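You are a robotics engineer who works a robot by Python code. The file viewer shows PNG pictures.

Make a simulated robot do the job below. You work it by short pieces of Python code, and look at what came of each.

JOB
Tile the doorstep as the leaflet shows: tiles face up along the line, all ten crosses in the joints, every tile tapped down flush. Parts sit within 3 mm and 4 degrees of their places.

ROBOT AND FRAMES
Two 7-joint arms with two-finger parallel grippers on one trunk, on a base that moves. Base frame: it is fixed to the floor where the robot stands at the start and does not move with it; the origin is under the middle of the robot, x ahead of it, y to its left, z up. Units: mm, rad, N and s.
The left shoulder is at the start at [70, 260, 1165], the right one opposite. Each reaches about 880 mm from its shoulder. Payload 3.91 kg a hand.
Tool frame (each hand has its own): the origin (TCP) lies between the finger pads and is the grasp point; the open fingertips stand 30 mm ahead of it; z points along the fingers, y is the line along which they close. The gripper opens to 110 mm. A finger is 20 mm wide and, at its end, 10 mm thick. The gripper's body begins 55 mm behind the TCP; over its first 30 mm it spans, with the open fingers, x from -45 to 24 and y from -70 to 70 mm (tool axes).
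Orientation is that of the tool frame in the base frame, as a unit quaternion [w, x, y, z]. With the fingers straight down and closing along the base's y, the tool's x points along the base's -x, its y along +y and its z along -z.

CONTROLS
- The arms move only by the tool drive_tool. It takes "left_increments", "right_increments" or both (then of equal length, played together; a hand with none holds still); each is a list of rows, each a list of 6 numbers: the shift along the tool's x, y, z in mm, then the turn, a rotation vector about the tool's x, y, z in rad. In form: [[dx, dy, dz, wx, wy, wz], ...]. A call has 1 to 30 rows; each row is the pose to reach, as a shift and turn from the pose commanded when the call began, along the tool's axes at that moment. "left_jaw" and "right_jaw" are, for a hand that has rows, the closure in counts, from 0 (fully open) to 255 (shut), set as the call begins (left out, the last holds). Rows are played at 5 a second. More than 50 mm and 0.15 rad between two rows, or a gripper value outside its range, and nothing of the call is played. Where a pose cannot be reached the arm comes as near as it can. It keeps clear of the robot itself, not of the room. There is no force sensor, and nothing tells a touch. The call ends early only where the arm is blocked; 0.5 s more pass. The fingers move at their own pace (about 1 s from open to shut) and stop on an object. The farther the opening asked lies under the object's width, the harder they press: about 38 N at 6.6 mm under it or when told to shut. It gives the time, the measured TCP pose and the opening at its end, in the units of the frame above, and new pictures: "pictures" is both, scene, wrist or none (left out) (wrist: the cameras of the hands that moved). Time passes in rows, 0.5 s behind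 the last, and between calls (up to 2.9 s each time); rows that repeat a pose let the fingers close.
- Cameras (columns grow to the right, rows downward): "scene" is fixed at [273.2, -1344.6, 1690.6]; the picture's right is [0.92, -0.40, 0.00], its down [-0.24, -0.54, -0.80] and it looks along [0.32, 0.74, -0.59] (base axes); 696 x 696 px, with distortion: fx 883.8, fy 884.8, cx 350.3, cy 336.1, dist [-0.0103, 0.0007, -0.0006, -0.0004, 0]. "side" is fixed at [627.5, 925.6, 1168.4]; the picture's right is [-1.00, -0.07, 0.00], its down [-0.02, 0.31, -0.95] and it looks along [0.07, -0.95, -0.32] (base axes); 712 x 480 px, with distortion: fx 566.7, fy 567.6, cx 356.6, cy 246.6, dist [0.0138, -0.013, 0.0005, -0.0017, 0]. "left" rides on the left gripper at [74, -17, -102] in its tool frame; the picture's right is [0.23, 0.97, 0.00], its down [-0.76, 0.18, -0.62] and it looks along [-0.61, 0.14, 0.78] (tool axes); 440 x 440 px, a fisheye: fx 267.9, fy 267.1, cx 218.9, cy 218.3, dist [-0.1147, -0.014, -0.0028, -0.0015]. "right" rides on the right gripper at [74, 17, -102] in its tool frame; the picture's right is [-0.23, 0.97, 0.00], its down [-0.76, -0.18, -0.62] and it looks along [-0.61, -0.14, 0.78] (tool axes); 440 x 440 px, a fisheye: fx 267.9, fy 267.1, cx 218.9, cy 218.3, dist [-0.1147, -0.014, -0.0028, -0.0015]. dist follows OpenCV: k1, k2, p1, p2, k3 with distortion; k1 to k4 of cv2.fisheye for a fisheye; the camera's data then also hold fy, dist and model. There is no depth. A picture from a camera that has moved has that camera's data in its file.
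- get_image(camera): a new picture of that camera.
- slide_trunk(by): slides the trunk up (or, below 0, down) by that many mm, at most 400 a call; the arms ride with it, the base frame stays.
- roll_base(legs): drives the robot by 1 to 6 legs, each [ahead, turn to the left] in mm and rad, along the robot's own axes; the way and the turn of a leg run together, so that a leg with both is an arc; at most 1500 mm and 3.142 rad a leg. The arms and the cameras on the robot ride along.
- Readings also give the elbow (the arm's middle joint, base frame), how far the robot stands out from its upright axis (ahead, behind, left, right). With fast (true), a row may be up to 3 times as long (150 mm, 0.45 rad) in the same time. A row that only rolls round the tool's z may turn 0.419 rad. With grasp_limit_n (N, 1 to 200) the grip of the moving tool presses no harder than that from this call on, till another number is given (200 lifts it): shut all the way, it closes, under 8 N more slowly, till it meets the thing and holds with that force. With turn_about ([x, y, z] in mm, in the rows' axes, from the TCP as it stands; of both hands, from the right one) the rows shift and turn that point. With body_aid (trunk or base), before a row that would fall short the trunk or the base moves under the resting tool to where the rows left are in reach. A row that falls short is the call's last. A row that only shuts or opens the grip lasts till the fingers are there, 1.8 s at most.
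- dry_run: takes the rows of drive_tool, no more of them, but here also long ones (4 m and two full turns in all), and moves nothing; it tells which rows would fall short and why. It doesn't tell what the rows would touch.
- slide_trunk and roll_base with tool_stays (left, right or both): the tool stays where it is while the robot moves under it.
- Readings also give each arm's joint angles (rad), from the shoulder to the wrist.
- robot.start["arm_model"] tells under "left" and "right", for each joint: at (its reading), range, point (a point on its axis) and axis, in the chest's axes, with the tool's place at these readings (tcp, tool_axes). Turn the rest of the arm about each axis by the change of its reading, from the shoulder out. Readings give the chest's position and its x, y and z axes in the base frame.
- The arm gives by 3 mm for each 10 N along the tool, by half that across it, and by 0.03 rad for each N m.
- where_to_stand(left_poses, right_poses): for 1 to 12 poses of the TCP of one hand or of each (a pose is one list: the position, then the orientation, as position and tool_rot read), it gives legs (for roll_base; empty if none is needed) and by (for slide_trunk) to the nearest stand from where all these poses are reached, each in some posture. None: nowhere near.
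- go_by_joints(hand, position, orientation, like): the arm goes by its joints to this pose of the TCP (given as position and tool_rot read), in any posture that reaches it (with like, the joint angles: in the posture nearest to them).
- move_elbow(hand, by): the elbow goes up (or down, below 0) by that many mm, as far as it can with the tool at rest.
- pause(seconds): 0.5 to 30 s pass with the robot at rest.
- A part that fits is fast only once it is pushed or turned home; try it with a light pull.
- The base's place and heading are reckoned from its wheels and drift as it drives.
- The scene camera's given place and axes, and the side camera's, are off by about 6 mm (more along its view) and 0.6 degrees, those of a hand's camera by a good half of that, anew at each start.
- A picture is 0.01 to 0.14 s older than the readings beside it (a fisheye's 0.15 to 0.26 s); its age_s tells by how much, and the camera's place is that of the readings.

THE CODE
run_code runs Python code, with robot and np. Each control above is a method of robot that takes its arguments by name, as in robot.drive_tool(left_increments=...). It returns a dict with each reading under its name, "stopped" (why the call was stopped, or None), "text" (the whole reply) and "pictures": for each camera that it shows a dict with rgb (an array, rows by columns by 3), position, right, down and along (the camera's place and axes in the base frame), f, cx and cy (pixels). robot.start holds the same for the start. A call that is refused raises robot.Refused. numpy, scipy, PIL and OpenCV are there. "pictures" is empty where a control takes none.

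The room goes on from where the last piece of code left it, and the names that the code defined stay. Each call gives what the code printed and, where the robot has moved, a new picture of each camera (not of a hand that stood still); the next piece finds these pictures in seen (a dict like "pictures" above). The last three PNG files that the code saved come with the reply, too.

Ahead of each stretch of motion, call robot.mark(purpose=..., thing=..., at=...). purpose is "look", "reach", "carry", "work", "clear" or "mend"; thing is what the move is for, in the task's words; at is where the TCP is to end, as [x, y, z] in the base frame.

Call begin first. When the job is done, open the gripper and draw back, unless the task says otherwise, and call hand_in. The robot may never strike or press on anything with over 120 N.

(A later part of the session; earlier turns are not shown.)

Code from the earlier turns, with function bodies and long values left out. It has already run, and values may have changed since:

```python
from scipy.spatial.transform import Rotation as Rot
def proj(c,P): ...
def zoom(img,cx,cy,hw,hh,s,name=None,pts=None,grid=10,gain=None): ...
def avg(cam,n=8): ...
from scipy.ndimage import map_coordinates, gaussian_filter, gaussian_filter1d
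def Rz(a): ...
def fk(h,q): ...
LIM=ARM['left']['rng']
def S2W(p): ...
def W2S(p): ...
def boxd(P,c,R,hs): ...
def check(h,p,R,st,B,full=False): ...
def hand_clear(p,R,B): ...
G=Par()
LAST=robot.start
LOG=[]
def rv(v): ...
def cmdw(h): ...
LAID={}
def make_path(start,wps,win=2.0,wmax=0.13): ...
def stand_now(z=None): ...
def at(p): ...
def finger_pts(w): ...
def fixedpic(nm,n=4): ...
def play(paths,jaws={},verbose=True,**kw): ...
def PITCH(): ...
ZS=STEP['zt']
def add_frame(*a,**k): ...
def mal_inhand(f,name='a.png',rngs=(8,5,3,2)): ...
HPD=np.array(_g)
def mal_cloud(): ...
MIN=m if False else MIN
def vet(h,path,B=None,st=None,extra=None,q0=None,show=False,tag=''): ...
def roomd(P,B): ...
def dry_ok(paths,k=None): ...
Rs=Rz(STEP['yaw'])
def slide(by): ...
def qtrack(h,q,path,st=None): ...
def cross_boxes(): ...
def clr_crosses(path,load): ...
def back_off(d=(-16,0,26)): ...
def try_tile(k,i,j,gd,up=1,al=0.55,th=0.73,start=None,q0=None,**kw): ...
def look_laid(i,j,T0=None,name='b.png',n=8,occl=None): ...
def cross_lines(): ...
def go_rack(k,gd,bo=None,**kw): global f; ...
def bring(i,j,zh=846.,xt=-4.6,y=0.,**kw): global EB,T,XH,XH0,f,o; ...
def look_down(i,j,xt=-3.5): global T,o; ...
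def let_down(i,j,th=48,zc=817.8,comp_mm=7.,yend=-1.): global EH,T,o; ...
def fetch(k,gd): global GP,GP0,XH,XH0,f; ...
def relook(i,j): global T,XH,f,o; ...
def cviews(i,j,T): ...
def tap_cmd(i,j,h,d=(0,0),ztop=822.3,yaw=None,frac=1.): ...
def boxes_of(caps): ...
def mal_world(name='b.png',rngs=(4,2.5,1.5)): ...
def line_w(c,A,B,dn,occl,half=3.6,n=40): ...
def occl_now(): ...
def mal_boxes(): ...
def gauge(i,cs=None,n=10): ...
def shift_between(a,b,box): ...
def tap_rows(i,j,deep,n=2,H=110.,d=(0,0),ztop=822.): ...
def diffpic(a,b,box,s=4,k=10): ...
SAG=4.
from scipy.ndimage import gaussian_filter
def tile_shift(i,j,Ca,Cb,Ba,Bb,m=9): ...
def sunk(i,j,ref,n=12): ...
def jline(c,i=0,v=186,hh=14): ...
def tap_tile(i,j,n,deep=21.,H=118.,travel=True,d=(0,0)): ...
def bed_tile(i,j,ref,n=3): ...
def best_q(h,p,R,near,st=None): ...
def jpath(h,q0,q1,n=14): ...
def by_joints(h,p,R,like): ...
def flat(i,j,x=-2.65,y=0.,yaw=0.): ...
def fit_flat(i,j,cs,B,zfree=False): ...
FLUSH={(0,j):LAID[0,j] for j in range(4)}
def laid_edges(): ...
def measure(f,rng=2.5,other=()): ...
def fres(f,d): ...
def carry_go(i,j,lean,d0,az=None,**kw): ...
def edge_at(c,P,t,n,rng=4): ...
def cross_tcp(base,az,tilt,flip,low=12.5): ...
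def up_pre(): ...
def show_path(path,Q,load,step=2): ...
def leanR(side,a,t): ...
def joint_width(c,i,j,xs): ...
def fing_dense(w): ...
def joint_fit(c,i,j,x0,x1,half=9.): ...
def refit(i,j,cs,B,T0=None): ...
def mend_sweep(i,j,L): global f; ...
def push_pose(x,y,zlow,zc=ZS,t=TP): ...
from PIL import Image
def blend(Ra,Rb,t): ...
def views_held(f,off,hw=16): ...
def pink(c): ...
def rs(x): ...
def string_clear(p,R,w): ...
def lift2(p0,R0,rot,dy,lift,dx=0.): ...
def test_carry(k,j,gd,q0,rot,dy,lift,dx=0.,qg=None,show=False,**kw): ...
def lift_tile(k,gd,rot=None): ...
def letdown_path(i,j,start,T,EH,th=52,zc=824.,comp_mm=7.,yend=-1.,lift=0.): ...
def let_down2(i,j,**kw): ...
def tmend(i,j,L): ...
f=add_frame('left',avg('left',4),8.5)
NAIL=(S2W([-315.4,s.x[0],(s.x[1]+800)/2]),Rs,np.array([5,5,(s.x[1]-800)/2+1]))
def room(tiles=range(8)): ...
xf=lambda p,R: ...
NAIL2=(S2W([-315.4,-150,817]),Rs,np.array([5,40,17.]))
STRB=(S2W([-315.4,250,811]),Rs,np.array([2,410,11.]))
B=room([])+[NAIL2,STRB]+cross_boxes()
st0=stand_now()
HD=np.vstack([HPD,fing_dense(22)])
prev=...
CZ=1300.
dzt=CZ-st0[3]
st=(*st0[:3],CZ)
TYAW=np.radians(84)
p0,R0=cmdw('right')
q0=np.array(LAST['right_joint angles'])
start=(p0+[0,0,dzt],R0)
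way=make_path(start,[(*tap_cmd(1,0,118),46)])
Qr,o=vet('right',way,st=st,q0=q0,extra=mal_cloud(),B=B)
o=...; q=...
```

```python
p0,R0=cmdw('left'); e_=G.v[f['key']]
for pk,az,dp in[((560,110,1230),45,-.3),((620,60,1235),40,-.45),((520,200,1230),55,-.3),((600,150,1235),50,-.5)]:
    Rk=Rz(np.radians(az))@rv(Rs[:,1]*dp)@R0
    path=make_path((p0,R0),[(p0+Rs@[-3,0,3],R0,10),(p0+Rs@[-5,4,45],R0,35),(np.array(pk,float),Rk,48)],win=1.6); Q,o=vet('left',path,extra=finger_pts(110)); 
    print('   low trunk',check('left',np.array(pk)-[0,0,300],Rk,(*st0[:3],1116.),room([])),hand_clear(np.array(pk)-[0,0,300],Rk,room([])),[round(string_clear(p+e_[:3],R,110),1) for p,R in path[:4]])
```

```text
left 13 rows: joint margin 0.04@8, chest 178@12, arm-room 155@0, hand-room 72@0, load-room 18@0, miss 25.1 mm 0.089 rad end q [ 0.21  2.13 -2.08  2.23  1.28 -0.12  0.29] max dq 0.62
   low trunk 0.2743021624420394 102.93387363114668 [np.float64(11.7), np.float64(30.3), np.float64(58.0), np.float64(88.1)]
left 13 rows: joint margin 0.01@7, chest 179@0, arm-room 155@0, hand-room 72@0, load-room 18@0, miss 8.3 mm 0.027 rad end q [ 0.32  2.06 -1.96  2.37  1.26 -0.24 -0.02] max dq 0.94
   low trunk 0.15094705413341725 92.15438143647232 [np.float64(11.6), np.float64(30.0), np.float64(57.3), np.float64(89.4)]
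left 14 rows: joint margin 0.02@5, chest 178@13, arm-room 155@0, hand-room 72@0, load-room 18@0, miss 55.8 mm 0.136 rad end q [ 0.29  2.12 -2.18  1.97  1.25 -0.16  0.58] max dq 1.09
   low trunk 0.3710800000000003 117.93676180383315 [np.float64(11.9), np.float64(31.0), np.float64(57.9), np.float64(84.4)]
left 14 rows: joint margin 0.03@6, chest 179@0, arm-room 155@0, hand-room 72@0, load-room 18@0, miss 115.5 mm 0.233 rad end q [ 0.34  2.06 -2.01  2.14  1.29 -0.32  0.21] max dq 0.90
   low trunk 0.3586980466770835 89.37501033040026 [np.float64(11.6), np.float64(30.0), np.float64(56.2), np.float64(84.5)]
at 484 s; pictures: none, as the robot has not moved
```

```python
from scipy.optimize import minimize
q0=np.array(LAST['left_joint angles']); Rc=Rz(st0[2]); pc=np.array([st0[0],st0[1],stand_now()[3]])
def cost(q):
    p,R,P,_=fk('left',q); p=Rc@p+pc; R=Rc@R; zmin=(np.vstack([HPD,finger_pts(110)])@R.T+p)[:,2].min(); mg=np.minimum(q-LIM[:,0],LIM[:,1]-q)
    return ((q-q0)**2*[1.5,1.5,1,1,.7,.7,.3]).sum()+(max(0,1190-zmin)/10)**2+(max(0,30-p[1])/10)**2+(np.maximum(0,.45-mg)**2).sum()*100
s=minimize(cost,q0+[0,.6,0,0,0,0,0]); qp=s.x; print(qp.round(2),s.fun)
jp=jpath('left',q0,qp,9); print([p.round() for p,R in jp])
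d0=p0-jpath('left',q0,q0,2)[0][0]; print(d0)
path=make_path((p0,R0),[(p0+Rs@[-3,0,4],R0,12)]+[(p+d0*(1-k/7),R,48) for k,(p,R) in enumerate(jp)],win=1.6); Q,o=vet('left',path,extra=finger_pts(110),show=False)
print([round(string_clear(p+e_[:3],R,110),1) for p,R in path[:5]]); show_path(path,Q,finger_pts(110),1); dry_ok({'left':path})
```

```text
[-0.05  1.61 -0.84  1.72  1.02 -0.02 -0.67] 0.9979553483031415
[array([ 501., -143.,  901.]), array([ 570., -110.,  923.]), array([636., -79., 957.]), array([ 697.,  -51., 1001.]), array([ 752.,  -26., 1055.]), array([ 800.,   -3., 1118.]), array([ 839.,   15., 1188.]), array([ 868.,   30., 1264.])]
[-1.88  1.53 -0.49]
left 16 rows: joint margin 0.45@12, chest 178@0, arm-room 139@2, hand-room 68@2, load-room 10@1, miss 0.0 mm 0.000 rad end q [ 0.08  1.61 -0.96  1.72  1.01 -0.01 -0.68] max dq 0.04
[np.float64(6.6), np.float64(19.0), np.float64(49.3), np.float64(79.6), np.float64(119.0)]
[[  -0.47    1.17   -1.46    1.89    0.94    0.04   -0.49  433.28 -173.7   892.39   69.22   13.76  112.23]
 [  -0.45    1.19   -1.43    1.89    0.96    0.04   -0.5   460.43 -160.17  897.06   68.51    9.68   98.59]
 [  -0.4     1.22   -1.4     1.87    0.96    0.03   -0.51  501.95 -140.42  903.14   68.04   13.45   77.55]
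 [  -0.36    1.26   -1.37    1.86    0.97    0.03   -0.52  542.18 -121.33  914.63   78.5    23.37   30.05]
 [  -0.33    1.29   -1.33    1.84    0.98    0.02   -0.54  581.42 -102.88  930.19   92.63   38.08   19.81]
 [  -0.29    1.32   -1.3     1.83    0.99    0.01   -0.55  619.69  -85.11  949.56  108.57   57.3    48.54]
 [  -0.25    1.36   -1.26    1.82    1.      0.01   -0.56  656.52  -68.16  972.58  125.6    80.05   81.85]
 [  -0.21    1.39   -1.23    1.81    1.      0.     -0.57  691.6   -52.13  998.87  146.8   106.3    91.53]
 [  -0.17    1.42   -1.2     1.8     1.01    0.     -0.59  723.9   -37.42 1027.96  171.97  137.45  123.86]
 [  -0.13    1.46   -1.16    1.78    1.01   -0.     -0.6   753.95  -23.74 1059.52  200.21  128.77  163.98]
 [  -0.09    1.49   -1.13    1.77    1.02   -0.01   -0.62  781.5   -11.16 1094.04  203.47  120.28  207.13]
 [  -0.05    1.52   -1.09    1.76    1.02   -0.01   -0.63  806.54    0.37 1130.93  195.03  114.66  249.88]
 [  -0.01    1.55   -1.05    1.75    1.02   -0.01   -0.64  828.74   10.73 1170.22  190.71  114.41  293.41]
 [   0.03    1.58   -1.01    1.74    1.02   -0.02   -0.66  847.89   19.88 1211.48  190.36  119.41  339.21]
 [   0.07    1.6    -0.98    1.73    1.01   -0.02   -0.67  862.94   27.25 1250.04  192.97  138.67  381.73]
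 [   0.08    1.61   -0.96    1.72    1.01   -0.01   -0.68  868.48   29.97 1264.35  195.23  149.2   397.69]]
dry: every row is in reach
at 484 s; pictures: scene, side
```

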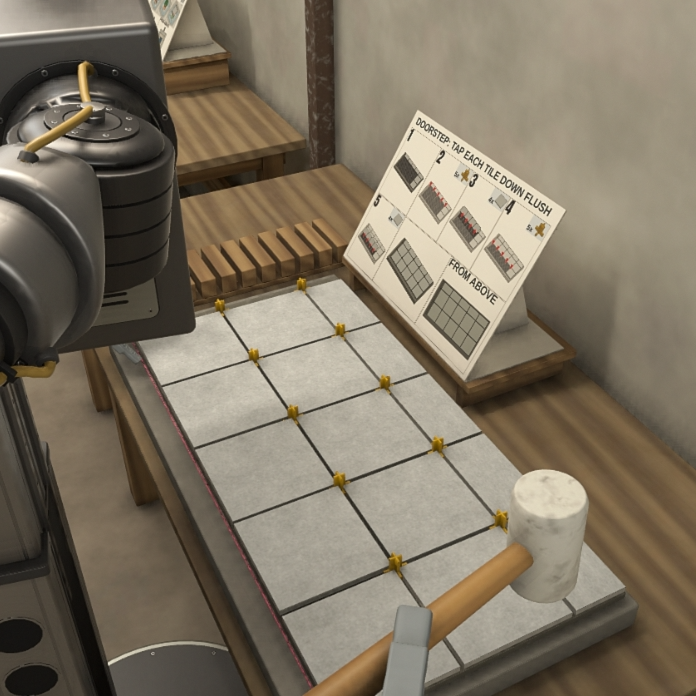

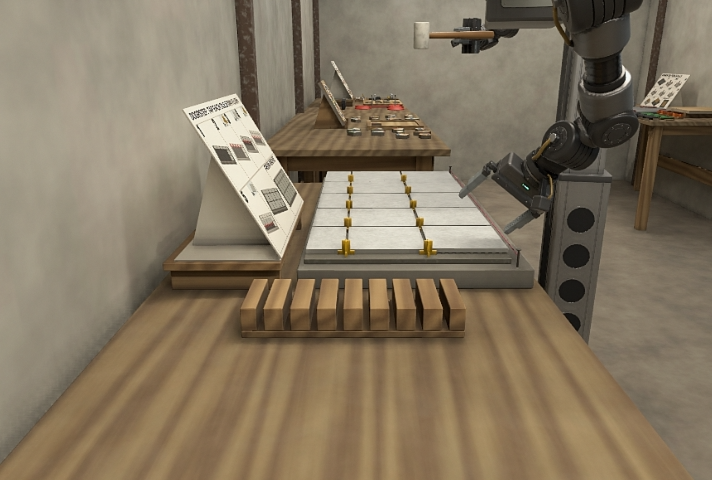

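```python
def cost(q):
    p,R,P,_=fk('left',q); p=Rc@p+pc; R=Rc@R; zmin=(np.vstack([HPD,finger_pts(110)])@R.T+p)[:,2].min(); mg=np.minimum(q-LIM[:,0],LIM[:,1]-q)
    return ((q-q0)**2*[1.5,1.5,1,1,.7,.7,.3]).sum()+(max(0,1170-zmin)/10)**2+(max(0,160-p[1])/10)**2+(max(0,p[0]-760)/10)**2+(np.maximum(0,.45-mg)**2).sum()*100
s=minimize(cost,qp); qp=s.x; print(qp.round(2),s.fun)
p1=p0+Rs@[-3,3,48]; q1=qtrack('left',q0,make_path((p0,R0),[(p1,R0,20)]))[0][-1]; jp=jpath('left',q1,qp,9); d0=p1-jpath('left',q1,q1,2)[0][0]
path=make_path((p0,R0),[(p0+Rs@[-3,0,5],R0,12),(p1,R0,35)]+[(p+d0*(1-k/7),R,48) for k,(p,R) in enumerate(jp)],win=1.6); Q,o=vet('left',path,extra=finger_pts(110),show=False)
print([round(string_clear(p+e_[:3],R,110),1) for p,R in path[:5]]); show_path(path,Q,finger_pts(110),1); dry_ok({'left':path})
pk,Rk=path[-1]; print('at low trunk',[(round(float(check('left',pk-[0,0,1416-z],Rk,(*st0[:3],z),room([]))),2),round(roomd(np.vstack([HPD,finger_pts(110)])@Rk.T+pk-[0,0,1416-z],room([])).min())) for z in(1260,1130,1100)])
c=fixedpic('side',1); print(proj(c,np.array([pk-[0,0,156],pk-[0,0,156]-190*Rk[:,2]])))
```

```text
[-0.22  1.83 -1.23  1.43  1.02 -0.25 -0.85] 1.1353729975192082
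left 18 rows: joint margin 0.43@16, chest 179@0, arm-room 155@0, hand-room 73@0, load-room 18@0, miss 0.0 mm 0.000 rad end q [-0.25  1.84 -1.22  1.42  1.03 -0.26 -0.84] max dq 0.08
[np.float64(12.0), np.float64(30.9), np.float64(43.8), np.float64(46.4), np.float64(59.7)]
[[  -0.48    1.17   -1.46    1.91    0.95    0.04   -0.49  428.85 -175.66  894.89   72.59   18.42  115.55]
 [  -0.5     1.22   -1.47    1.98    0.97    0.03   -0.53  427.46 -173.98  917.28   94.27   37.02  130.8 ]
 [  -0.51    1.28   -1.47    2.03    1.      0.02   -0.57  436.19 -158.49  933.87  105.86   48.36  133.01]
 [  -0.49    1.32   -1.45    1.99    1.      0.     -0.59  455.89 -126.99  931.64   94.38   44.19  115.98]
 [  -0.47    1.36   -1.44    1.95    1.     -0.02   -0.61  478.43  -93.08  930.55   97.49   42.56   96.84]
 [  -0.45    1.41   -1.42    1.9     1.01   -0.04   -0.63  502.56  -58.65  933.17  102.86   49.36   84.05]
 [  -0.43    1.45   -1.4     1.86    1.01   -0.06   -0.65  528.    -24.07  939.91  123.27   70.65   90.18]
 [  -0.41    1.49   -1.38    1.81    1.01   -0.08   -0.67  553.99    9.87  950.57  146.53   73.91  120.95]
 [  -0.39    1.53   -1.36    1.77    1.01   -0.1    -0.69  580.07   42.68  965.1   150.62   89.58  161.35]
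 [  -0.37    1.57   -1.34    1.72    1.01   -0.12   -0.72  605.77   74.04  983.27  164.68  109.78  196.65]
 [  -0.35    1.61   -1.32    1.68    1.01   -0.14   -0.73  630.96  103.92 1004.84  184.28  134.2   222.78]
 [  -0.34    1.65   -1.3     1.64    1.02   -0.16   -0.75  655.17  131.96 1029.73  207.57  164.34  254.21]
 [  -0.32    1.69   -1.29    1.6     1.02   -0.18   -0.77  678.4   158.31 1057.44  235.61  201.76  288.34]
 [  -0.3     1.72   -1.27    1.56    1.02   -0.2    -0.79  700.12  182.49 1088.07  262.25  243.66  325.09]
 [  -0.29    1.76   -1.25    1.52    1.03   -0.22   -0.81  720.53  204.89 1120.91  293.    253.72  363.68]
 [  -0.27    1.8    -1.24    1.48    1.03   -0.24   -0.82  738.99  224.87 1156.18  324.32  265.69  402.99]
 [  -0.26    1.83   -1.22    1.44    1.03   -0.25   -0.84  754.45  241.47 1188.69  331.57  276.04  436.34]
 [  -0.25    1.84   -1.22    1.42    1.03   -0.26   -0.84  760.12  247.56 1200.6   334.38  270.33  448.68]]
dry: every row is in reach
at low trunk [(0.74, 218), (0.74, 95), (0.6, 71)]
[[284.06 162.04]
 [429.99 114.33]]
at 484 s; pictures: scene, side
```

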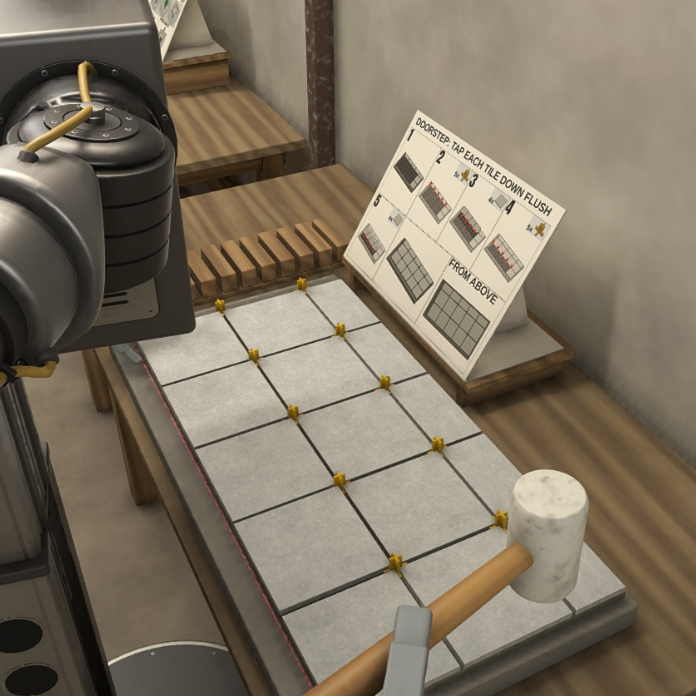

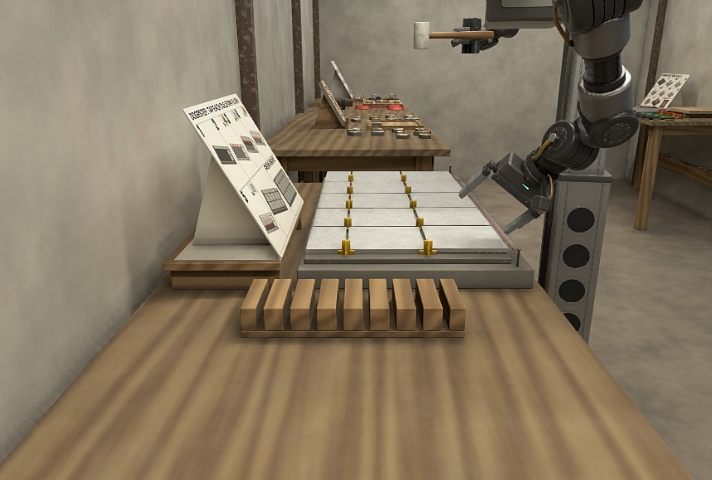

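```python
def cost(q):
    p,R,P,_=fk('left',q); p=Rc@p+pc; R=Rc@R; zmin=(np.vstack([HPD,finger_pts(110)])@R.T+p)[:,2].min(); mg=np.minimum(q-LIM[:,0],LIM[:,1]-q)
    return ((q-q0)**2*[1.5,1.5,1,1,.7,.7,.3]).sum()+(max(0,1225-zmin)/10)**2+(max(0,160-p[1])/10)**2+(max(0,p[0]-770)/10)**2+(np.maximum(0,.45-mg)**2).sum()*100
s=minimize(cost,qp); qp=s.x; jp=jpath('left',q1,qp,9)
path=make_path((p0,R0),[(p0+Rs@[-3,0,5],R0,12),(p1,R0,35)]+[(p+d0*(1-k/7),R,48) for k,(p,R) in enumerate(jp)],win=1.6); Q,o=vet('left',path,extra=finger_pts(110)); print(o[:,4].round(),clr_crosses(path,finger_pts(110)).round()); assert o[1:,4].min()>30
dry_ok({'left':path}); robot.mark(purpose='clear',thing='tile',at=at(path[-1][0])); r=play({'left':path})
REF2=({nm:fixedpic(nm,16) for nm in('scene','side')},occl_now())
for j in range(4): FLUSH[0,j]=refit(0,j,REF2[0],REF2[1])
for j in range(4): LAID[1,j]=look_laid(1,j,name=None)
```

```text
left 19 rows: joint margin 0.42@17, chest 179@0, arm-room 155@0, hand-room 73@0, load-room 18@0, miss 0.0 mm 0.000 rad end q [-0.25  1.92 -1.24  1.38  1.05 -0.27 -0.62] max dq 0.08
[ 18.  37.  48.  45.  45.  57.  73.  81.  98. 120. 145. 177. 215. 256. 270. 283. 276. 263. 258.] [115. 131. 132. 114.  95.  86. 100. 133. 174. 214. 245. 279. 315. 353. 392. 432. 472. 506. 517.]
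dry: every row is in reach
left t 488.5 err [ 1.04 -1.46 -1.  ] mrad [ 0.74  3.08 -3.1 ] w 110.0 q [-0.237, 1.929, -1.239, 1.391, 1.037, -0.262, -0.62] chest z 1418.2
(0, 0) x -2.21 y 0.38 yaw 2.8 mrad rms 0.43 [54]
(0, 1) x -2.30 y 0.59 yaw -1.0 mrad rms 0.49 [55]
(0, 2) x -2.15 y 0.43 yaw -0.3 mrad rms 0.31 [54]
(0, 3) x -2.17 y 0.48 yaw 0.1 mrad rms 0.33 [54]
rms 0.48 [58, 39]
far top edge x (right,left) [-3.   -3.07] y 0.40 far bottom z [815.48 815.44] yaw 0.5 roll -0.3 mrad, tilt 0.0 deg
rms 0.70 [55, 58]
far top edge x (right,left) [-1.94 -2.49] y 1.19 far bottom z [813.36 813.54] yaw 3.7 roll 1.2 mrad, tilt 0.2 deg
rms 0.66 [55, 58]
far top edge x (right,left) [-1.58 -2.74] y 1.18 far bottom z [813.42 814.19] yaw 7.7 roll 5.1 mrad, tilt 0.3 deg
rms 0.20 [36, 58]
far top edge x (right,left) [-2.24 -2.48] y 0.89 far bottom z [813.99 814.72] yaw 1.6 roll 4.9 mrad, tilt 0.0 deg
at 488 s; pictures: scene, left, side
```

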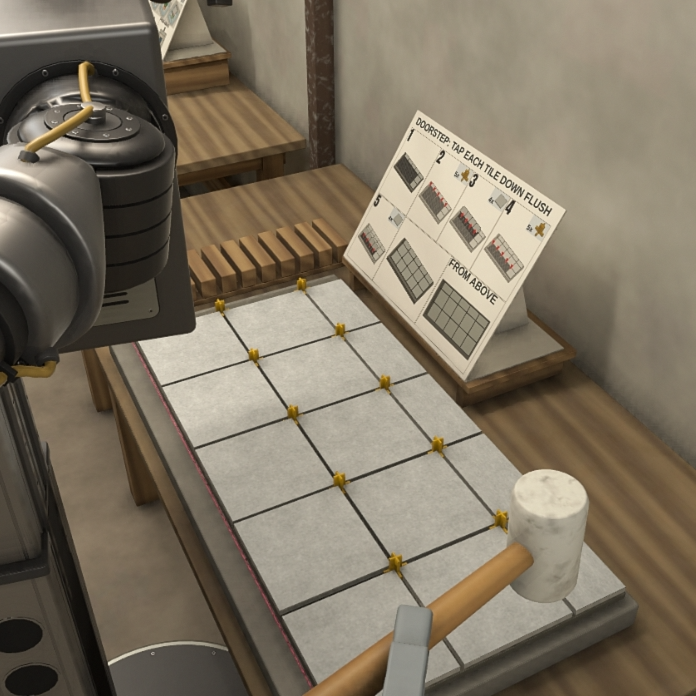

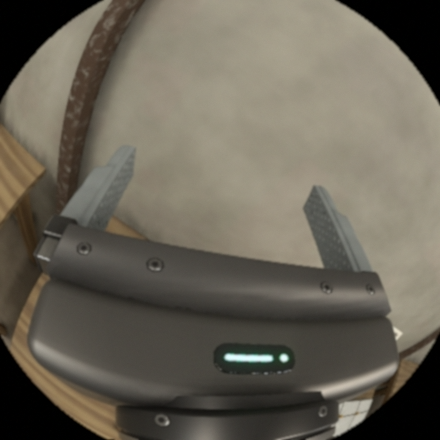

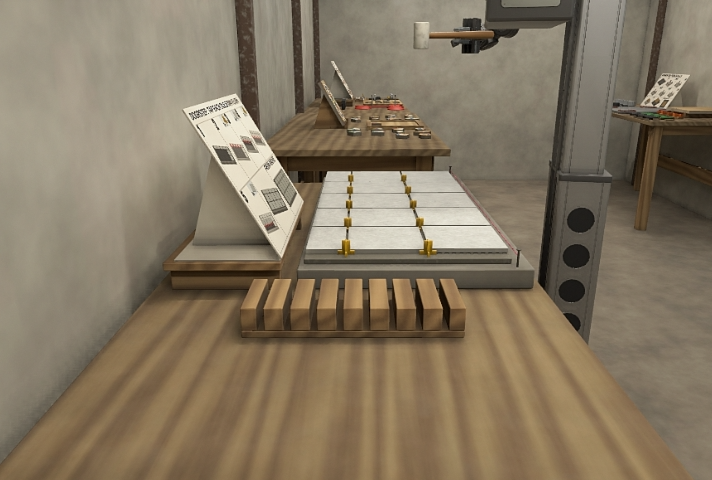

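```python
up0=tap_cmd(1,0,118); robot.mark(purpose='reach',thing='tile',at=at(up0[0]))
r=slide(-150.)
way=make_path(cmdw('right'),[(*up0,46)]); Qr,o=vet('right',way,extra=mal_cloud(),B=B); assert o[:,1:5].min()>40; dry_ok({'right':way}); r=play({'right':way})
XM=mal_world()
```

```text
None chest 1418.2 -> 1269.2 [-776.0, 164.0] [array([ 1.79, -1.66, -0.  ]), array([-1.92, -2.1 ,  2.32])]
right 11 rows: joint margin 0.35@1, chest 106@10, arm-room 93@10, hand-room 67@10, load-room 98@10, miss 0.0 mm 0.000 rad end q [ 1.05  0.98 -1.85  1.77 -0.83  1.31 -1.62] max dq 0.30
dry: every row is in reach
right t 494.0 err [-2.29 -2.2   1.71] mrad [-7.96 -3.92  1.67] w 21.9 q [1.004, 0.99, -1.775, 1.777, -0.915, 1.292, -1.655] chest z 1269.2
head error (step axes) [-1.34 -3.26 -2.05] [-24.27 -59.34 -11.89] rms 1.13
at 494 s; pictures: scene, right, left, side, b.png
```

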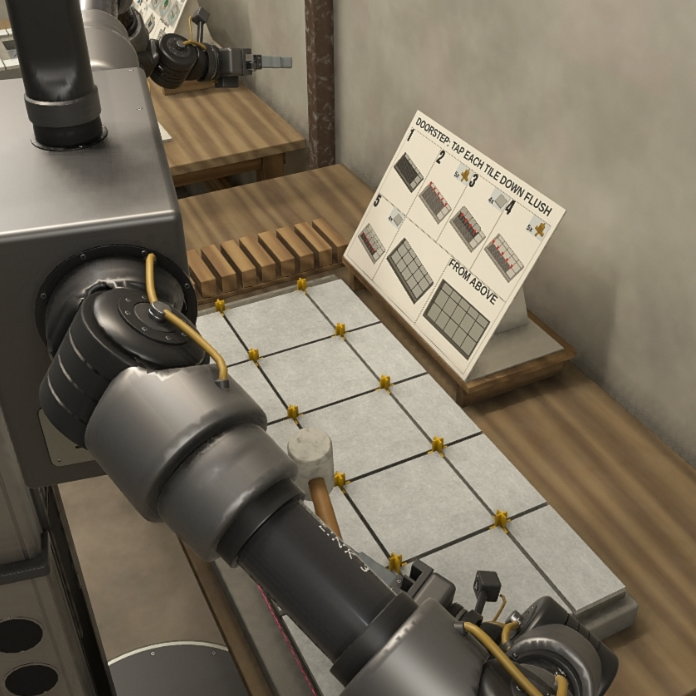

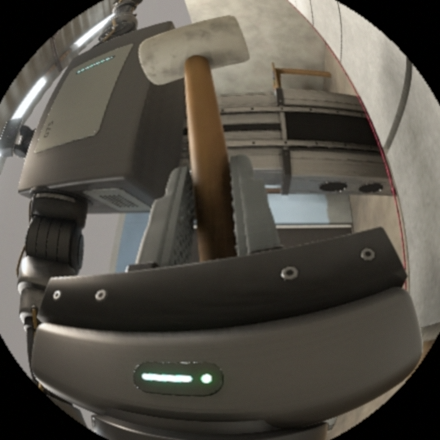

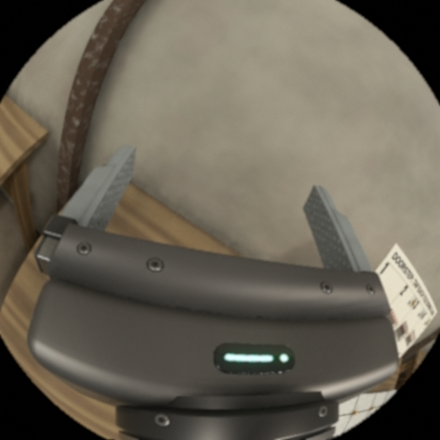

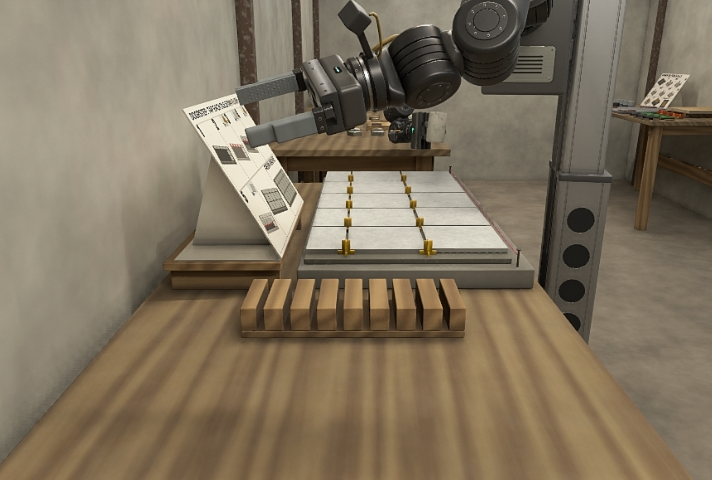

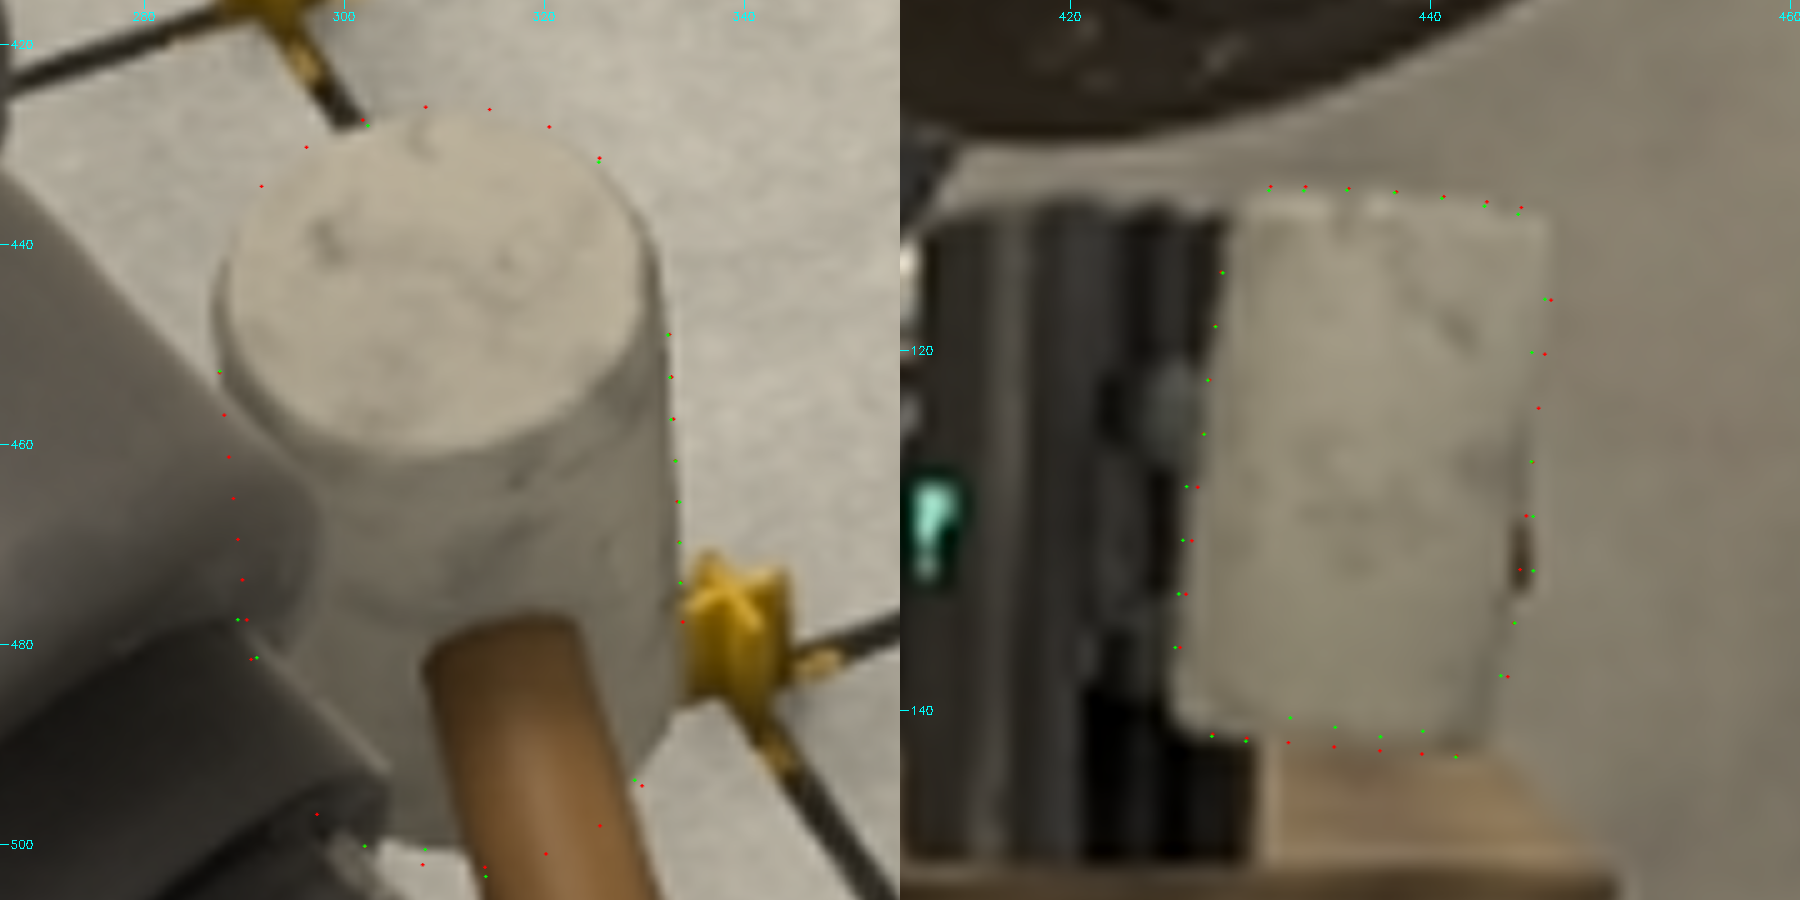

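```python
fr=add_frame('right',avg('right',6),LAST['right_grip_width']); M4=mal_inhand(fr); print(np.degrees(Rot.from_matrix(MIN['F'].T@M4['F']).as_rotvec()),MIN['F'].T@(M4['p']-MIN['p']))
def lin(c): return (np.asarray(c['rgb'],float)/255)**2.2@[.3,.5,.2]
def near_edge(c,j,x=-307.6):
    "place of the near top edge of tile (1,j) in the side picture, across the edge, as mm of height"
    g=lin(c); ys=PITCH()*j+np.linspace(15,140,40); P=np.array([S2W([x,y,ZS+1]) for y in ys]); uv=proj(c,P); t=uv[-1]-uv[0]; t/=np.linalg.norm(t); n=np.array([t[1],-t[0]]); n*=np.sign(n[0])
    s=np.arange(-4,2.6,.1); xy=uv[:,None]+s[None,:,None]*n; pr=map_coordinates(g,[xy[...,1],xy[...,0]],order=3); k=((proj(c,P+[0,0,1])-uv)@n).mean(); out=[]
    for part in(slice(0,20),slice(20,40)):
        p=pr[part].mean(0); hi=p[:12].mean(); lo=p[20:].min(); i=np.argmax(p<(hi+lo)/2); out.append((s[i-1]+.1*(p[i-1]-(hi+lo)/2)/(p[i-1]-p[i]))/k+1)
    return np.array(out),k
A={'side':fixedpic('side',16)}
for j in range(-1,4): print(j,near_edge(REF2[0]['side'],j),near_edge(A['side'],j)[0])
Image.fromarray(np.vstack([zoom(REF2[0]['side']['rgb'],440,212,80,46,9,gain=1)])).save('b.png')
```

```text
mallet in hand: turn deg [-7.43 -3.9  -0.21] head shift [  2.2    0.51 -15.84] rms 0.80
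[ 0.53 -3.48 -0.52] [1.5  0.14 3.61]
-1 (array([-0.31, -0.1 ]), np.float64(0.21132716677484437)) [-0.43 -0.01]
0 (array([2.09, 2.64]), np.float64(0.23094758306187294)) [2.06 2.62]
1 (array([1.25, 1.78]), np.float64(0.2545907720425574)) [1.41 1.85]
2 (array([1.86, 2.71]), np.float64(0.28363790334688577)) [1.58 2.54]
3 (array([1.97, 2.05]), np.float64(0.3201855272225823)) [1.95 2.01]
at 494 s; pictures: a.png, b.png
```

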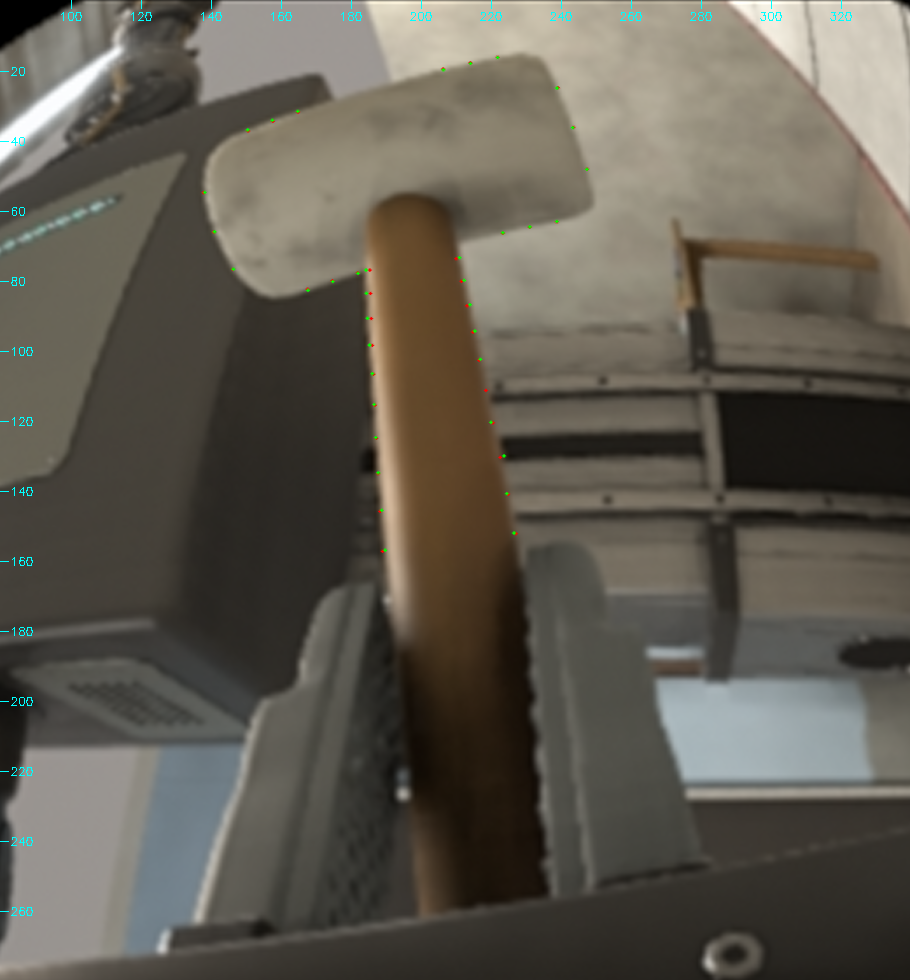

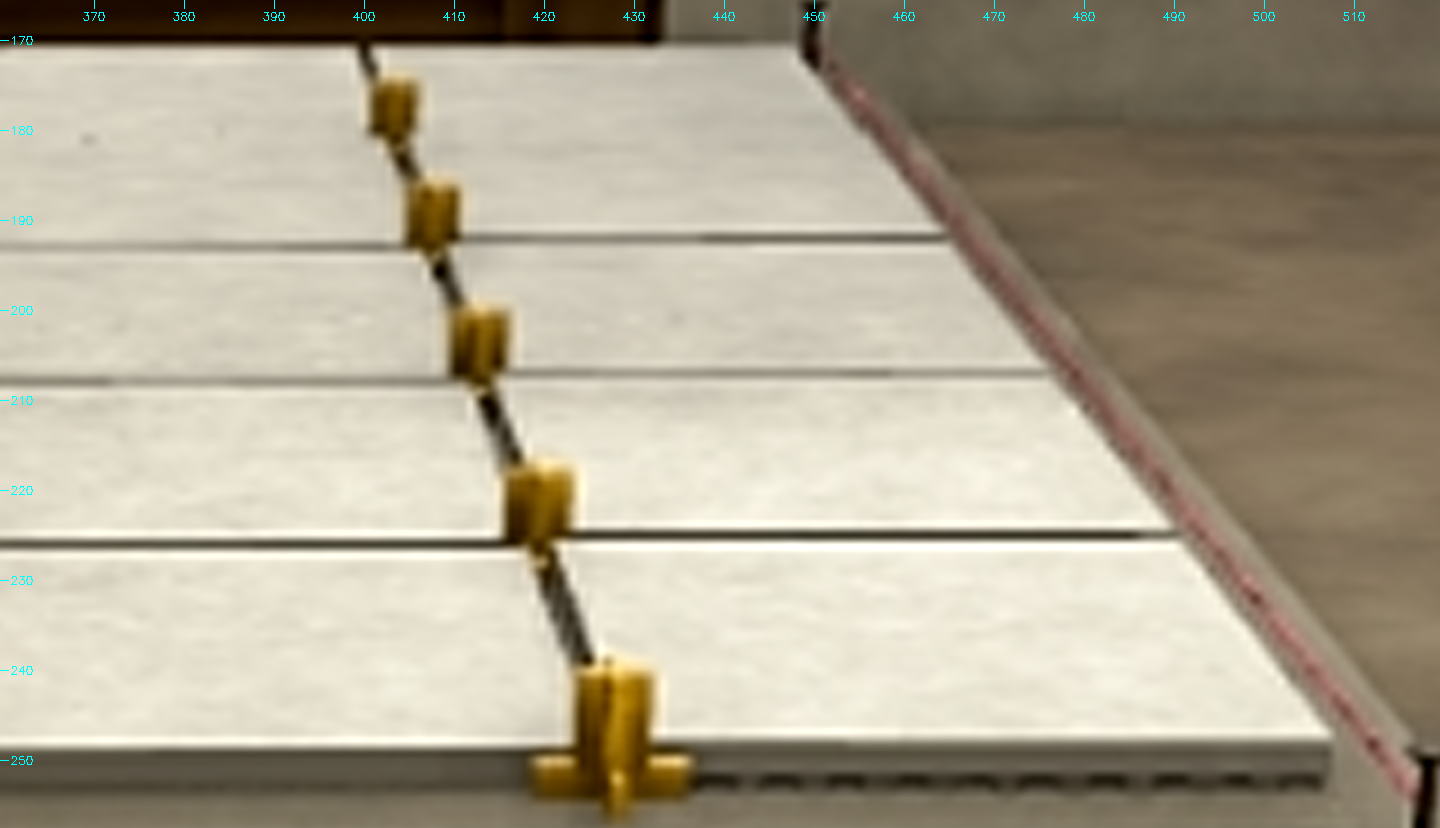

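```python
def jv(c,j,a,b,i=1):
    "place of the joint's dark line (or the end tile's top edge) in the side picture, as mm of height"
    g=lin(c); P=np.array([S2W([-PITCH()*i-x,PITCH()*j-(2.65 if j==4 else 0),ZS]) for x in np.linspace(a,b,50)]); uv=proj(c,P); s=np.arange(-4,4.01,.1); k=(proj(c,P+[0,0,1])-uv)[:,1].mean()
    p=map_coordinates(g,[uv[:,1][:,None]+s,uv[:,0][:,None]+0*s],order=3).mean(0)
    if j==4:
        hi=p[:15].mean(); lo=p[58:66].mean(); m=np.argmax(p<(hi+lo)/2); return (s[m-1]+.1*(p[m-1]-(hi+lo)/2)/(p[m-1]-p[m]))/k,0
    base=p[:10].mean()+(p[-10:].mean()-p[:10].mean())*np.clip(s/2+.5,0,1); d=1-p/base; w=np.maximum(d,0)**2; return (w@s)/w.sum()/k,d[10:-10].sum()*.1
def side_gauge(c,tag=''):
    print(tag,'near edges',[near_edge(c,j)[0].round(1).tolist() for j in range(-1,4)])
    print(tag,'joints near row (height,width)',[np.round([jv(c,j,22,80),jv(c,j,85,140)],2).tolist() for j in range(0,5)])
side_gauge(REF2[0]['side'],'before'); print('middle row',[np.round(jv(REF2[0]['side'],j,22,135,0),2).tolist() for j in range(5)])
r=tap_tile(1,0,3,travel=False); side_gauge(fixedpic('side',16),'after')
```

```text
before near edges [[-0.3, -0.1], [2.1, 2.6], [1.2, 1.8], [1.9, 2.7], [2.0, 2.1]]
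before joints near row (height,width) [[[-3.51, 0.17], [0.66, 0.15]], [[2.08, 0.64], [2.36, 0.48]], [[0.96, 0.58], [1.38, 0.48]], [[2.2, 0.59], [2.2, 0.72]], [[2.3, 0.0], [2.32, 0.0]]]
middle row [[-0.7, 0.07], [-0.14, 0.46], [-0.53, 0.61], [-0.1, 0.62], [0.47, 0.0]]
right 11 rows: joint margin 0.51@9, chest 106@2, arm-room 83@9, hand-room 13@0, load-room -16@0, miss 0.0 mm 0.000 rad end q [ 0.99  0.98 -1.76  1.76 -0.94  1.3  -1.68] max dq 0.32
dry: every row is in reach
right t 496.7 err [-0.56 -1.45  1.91] mrad [-8.79  1.53  5.3 ] w 22.2 q [1.011, 0.986, -1.778, 1.775, -0.915, 1.299, -1.649] chest z 1266.7
after near edges [[-0.4, 0.1], [-0.0, -0.2], [1.5, 1.9], [1.7, 2.5], [2.0, 2.0]]
after joints near row (height,width) [[[-3.37, 0.56], [-2.33, 0.47]], [[-3.69, 0.08], [1.13, 0.05]], [[0.88, 0.44], [1.33, 0.5]], [[2.22, 0.61], [2.21, 0.74]], [[2.3, 0.0], [2.33, 0.0]]]
at 497 s; pictures: scene, side
```

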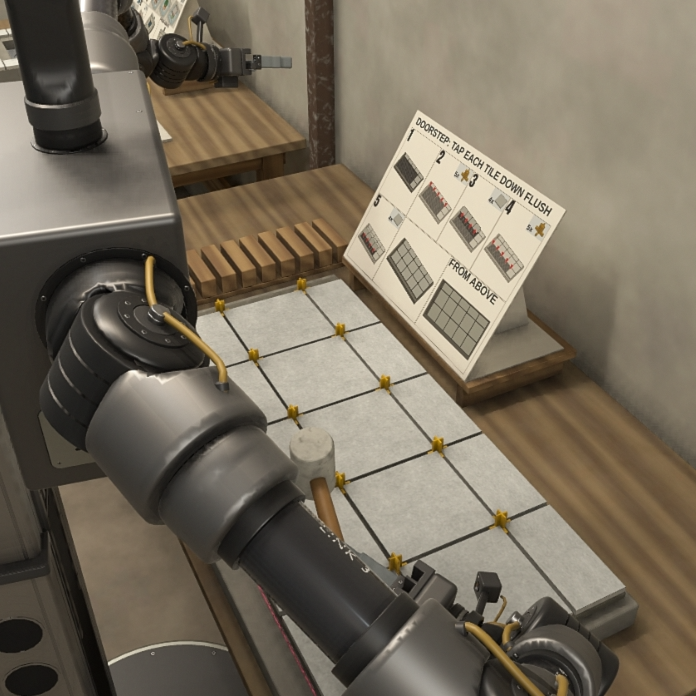

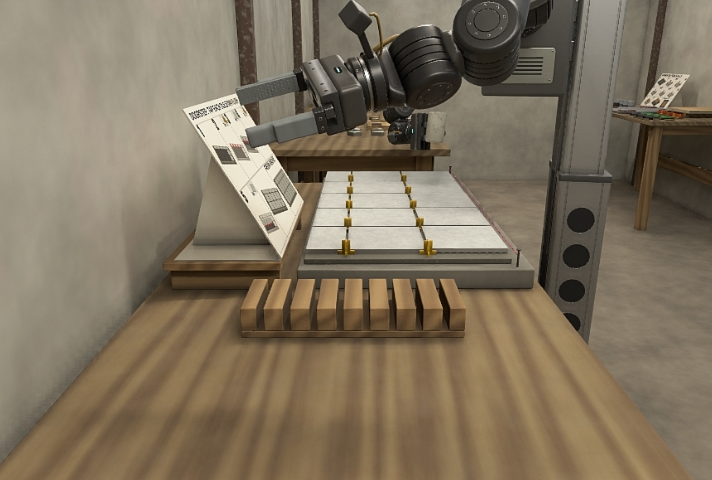

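```python
r=tap_tile(1,1,3); A5={'side':fixedpic('side',16)}; side_gauge(A5['side'],'after')
Image.fromarray(zoom(A5['side']['rgb'],440,212,80,46,9,gain=1)).save('b.png')
```

```text
right 16 rows: joint margin 0.56@3, chest 82@3, arm-room 43@14, hand-room 13@5, load-room -16@5, miss 0.0 mm 0.000 rad end q [ 0.75  0.77 -1.52  1.95 -0.63  0.92 -1.23] max dq 0.28
dry: every row is in reach
right t 500.5 err [-4.22 -2.68 -0.23] mrad [-13.49  -1.    -5.25] w 22.2 q [0.766, 0.789, -1.555, 1.967, -0.597, 0.906, -1.223] chest z 1266.1
after near edges [[-0.5, 0.2], [0.0, 0.0], [0.3, 0.6], [1.7, 2.5], [1.9, 2.0]]
after joints near row (height,width) [[[-2.29, 0.44], [-0.59, 0.42]], [[-0.6, 0.57], [-0.33, 0.47]], [[-4.85, 0.14], [-2.39, 0.18]], [[2.22, 0.59], [2.21, 0.71]], [[2.3, 0.0], [2.32, 0.0]]]
at 501 s; pictures: scene, right, side, b.png
```

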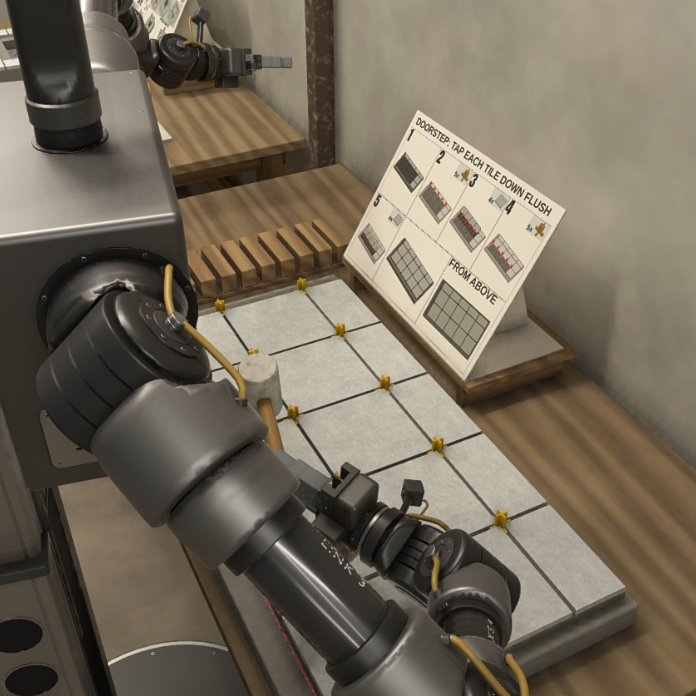

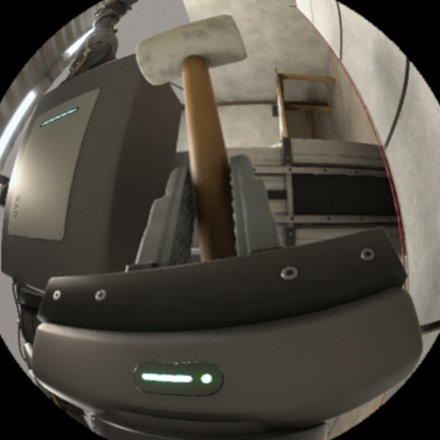

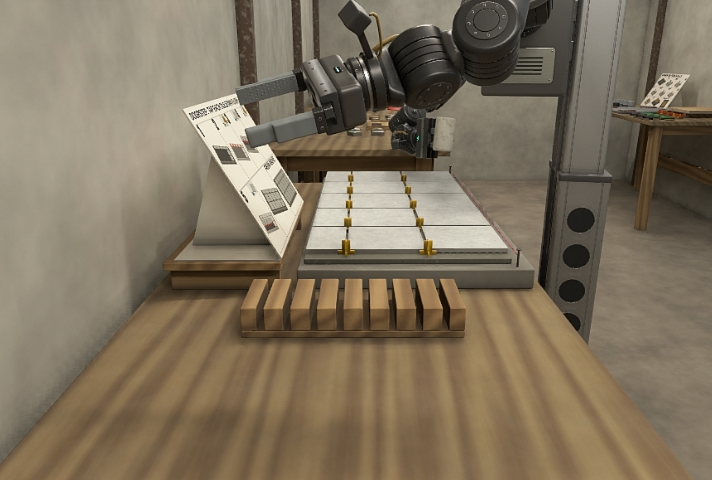

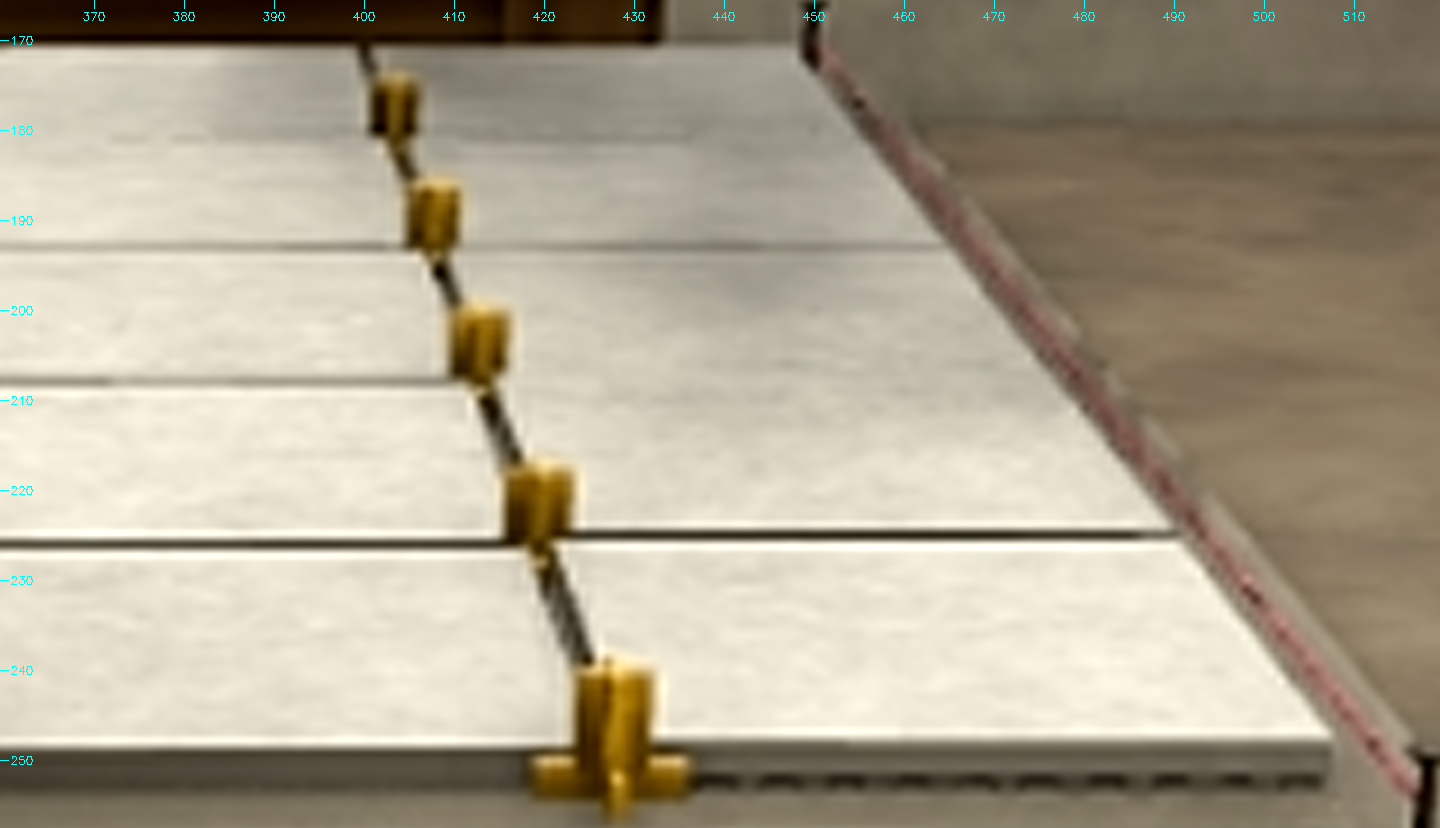

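```python
def side_shift(i,j,ca,cb,my=26,mx=22):
    P=np.array([S2W([-PITCH()*(i+.5)+a,PITCH()*(j+.5)+b,ZS+1]) for a in np.linspace(-75+8,75-mx,90) for b in np.linspace(-75+my+8,75-my-4,40)]); uv=proj(ca,P)
    hp=lambda c:(lambda g:gaussian_filter(g,.5)-gaussian_filter(g,(.5,4.)))(np.log(np.asarray(c['rgb'],float).mean(2)+1)); a=hp(ca); b=hp(cb); S=lambda im,p:map_coordinates(im,[p[:,1],p[:,0]],order=3); s=np.zeros(2)
    for _ in range(25):
        r=S(b,uv+s/2)-S(a,uv-s/2); J=np.stack([(S(b,uv+s/2+e)-S(b,uv+s/2-e)+S(a,uv-s/2+e)-S(a,uv-s/2-e)) for e in(np.array([.25,0]),np.array([0,.25]))],1); s=s-np.linalg.solve(J.T@J,J.T@r)
    p=P.mean(0); D=np.stack([(proj(ca,p+e)-proj(ca,p))[0] for e in(np.array([0,0,-1.]),Rs[:,0])],1); z,x=np.linalg.solve(D,s)
    print((i,j),'px',s.round(2),'sunk %.2f x %+.2f corr %.2f'%(z,x,np.corrcoef(S(b,uv+s/2),S(a,uv-s/2))[0,1])); return z
A5={'side':fixedpic('side',30)}
for i,j in[(0,1),(0,2),(1,0),(1,1),(1,2),(1,3)]: side_shift(i,j,REF2[0]['side'],A5['side'])
```

```text
(0, 1) px [0.11 0.09] sunk 0.23 x -0.28 corr 1.00
(0, 2) px [-0.02  0.02] sunk 0.04 x +0.05 corr 1.00
(1, 0) px [-0.14  0.78] sunk 2.23 x +0.30 corr 0.96
(1, 1) px [-0.01  0.26] sunk 0.66 x -0.00 corr 0.93
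(1, 2) px [-0.11  0.04] sunk 0.09 x +0.24 corr 0.98
(1, 3) px [-0.02 -0.  ] sunk -0.00 x +0.05 corr 0.98
at 501 s; pictures: none, as the robot has not moved
```

```python
def side_scan(i,j,ca,cb,my=24,mx=22,pr=True):
    P=np.array([S2W([-PITCH()*(i+.5)+a,PITCH()*(j+.5)+b,ZS+1]) for a in np.linspace(-75+10,75-mx,90) for b in np.linspace(-75+my+8,75-my-6,40)]); uv=proj(ca,P)
    def hp(c):
        g=np.log(np.asarray(c['rgb'],float).mean(2)+1); g=gaussian_filter(g,(.3,.7))-gaussian_filter(g,(.3,3.)); return g-gaussian_filter(g,(1.5,0))
    a=hp(ca); b=hp(cb); S=lambda im,p:map_coordinates(im,[p[:,1],p[:,0]],order=3); k=(proj(ca,P-[0,0,1])-uv).mean(0); kx=(proj(ca,P+Rs[:,0])-uv).mean(0)
    zs=np.arange(-1,4.01,.1); xs=np.arange(-1.5,1.6,.25); C=np.array([[np.corrcoef(S(b,uv+(z*k+x*kx)/2),S(a,uv-(z*k+x*kx)/2))[0,1] for x in xs] for z in zs]); m,n=np.unravel_index(C.argmax(),C.shape)
    print((i,j),'sunk %.1f x %+.2f corr %.2f'%(zs[m],xs[n],C.max()),C[::5,n].round(2) if pr else ''); return zs[m]
for i,j in[(0,1),(0,2),(1,0),(1,1),(1,2),(1,3)]: side_scan(i,j,REF2[0]['side'],A5['side'])
def tex(c):
    g=np.log(np.asarray(c['rgb'],float).mean(2)+1); g=g-gaussian_filter(g,(.3,4.)); return zoom(np.dstack([np.clip(128+g*5000,0,255)]*3),450,203,45,24,12,gain=None)
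Image.fromarray(np.vstack([tex(REF2[0]['side']),tex(A5['side'])])).save('a.png')
```

```text
(0, 1) sunk -0.0 x +0.00 corr 0.98 [ 0.72  0.91  0.98  0.93  0.75  0.49  0.21 -0.06 -0.26 -0.38 -0.41]
(0, 2) sunk -0.0 x +0.00 corr 0.98 [ 0.72  0.91  0.98  0.91  0.72  0.45  0.15 -0.1  -0.28 -0.36 -0.36]
(1, 0) sunk 2.3 x +0.00 corr 0.81 [-0.05  0.11  0.28  0.45  0.61  0.73  0.8   0.8   0.74  0.62  0.46]
(1, 1) sunk 0.8 x +0.00 corr 0.60 [ 0.29  0.43  0.53  0.59  0.59  0.55  0.45  0.32  0.18  0.03 -0.1 ]
(1, 2) sunk -0.0 x +0.00 corr 0.97 [ 0.73  0.91  0.97  0.91  0.73  0.47  0.19 -0.06 -0.24 -0.33 -0.35]
(1, 3) sunk -0.0 x +0.00 corr 0.99 [ 0.59  0.88  0.99  0.89  0.61  0.24 -0.11 -0.37 -0.48 -0.47 -0.35]
at 501 s; pictures: a.png
```

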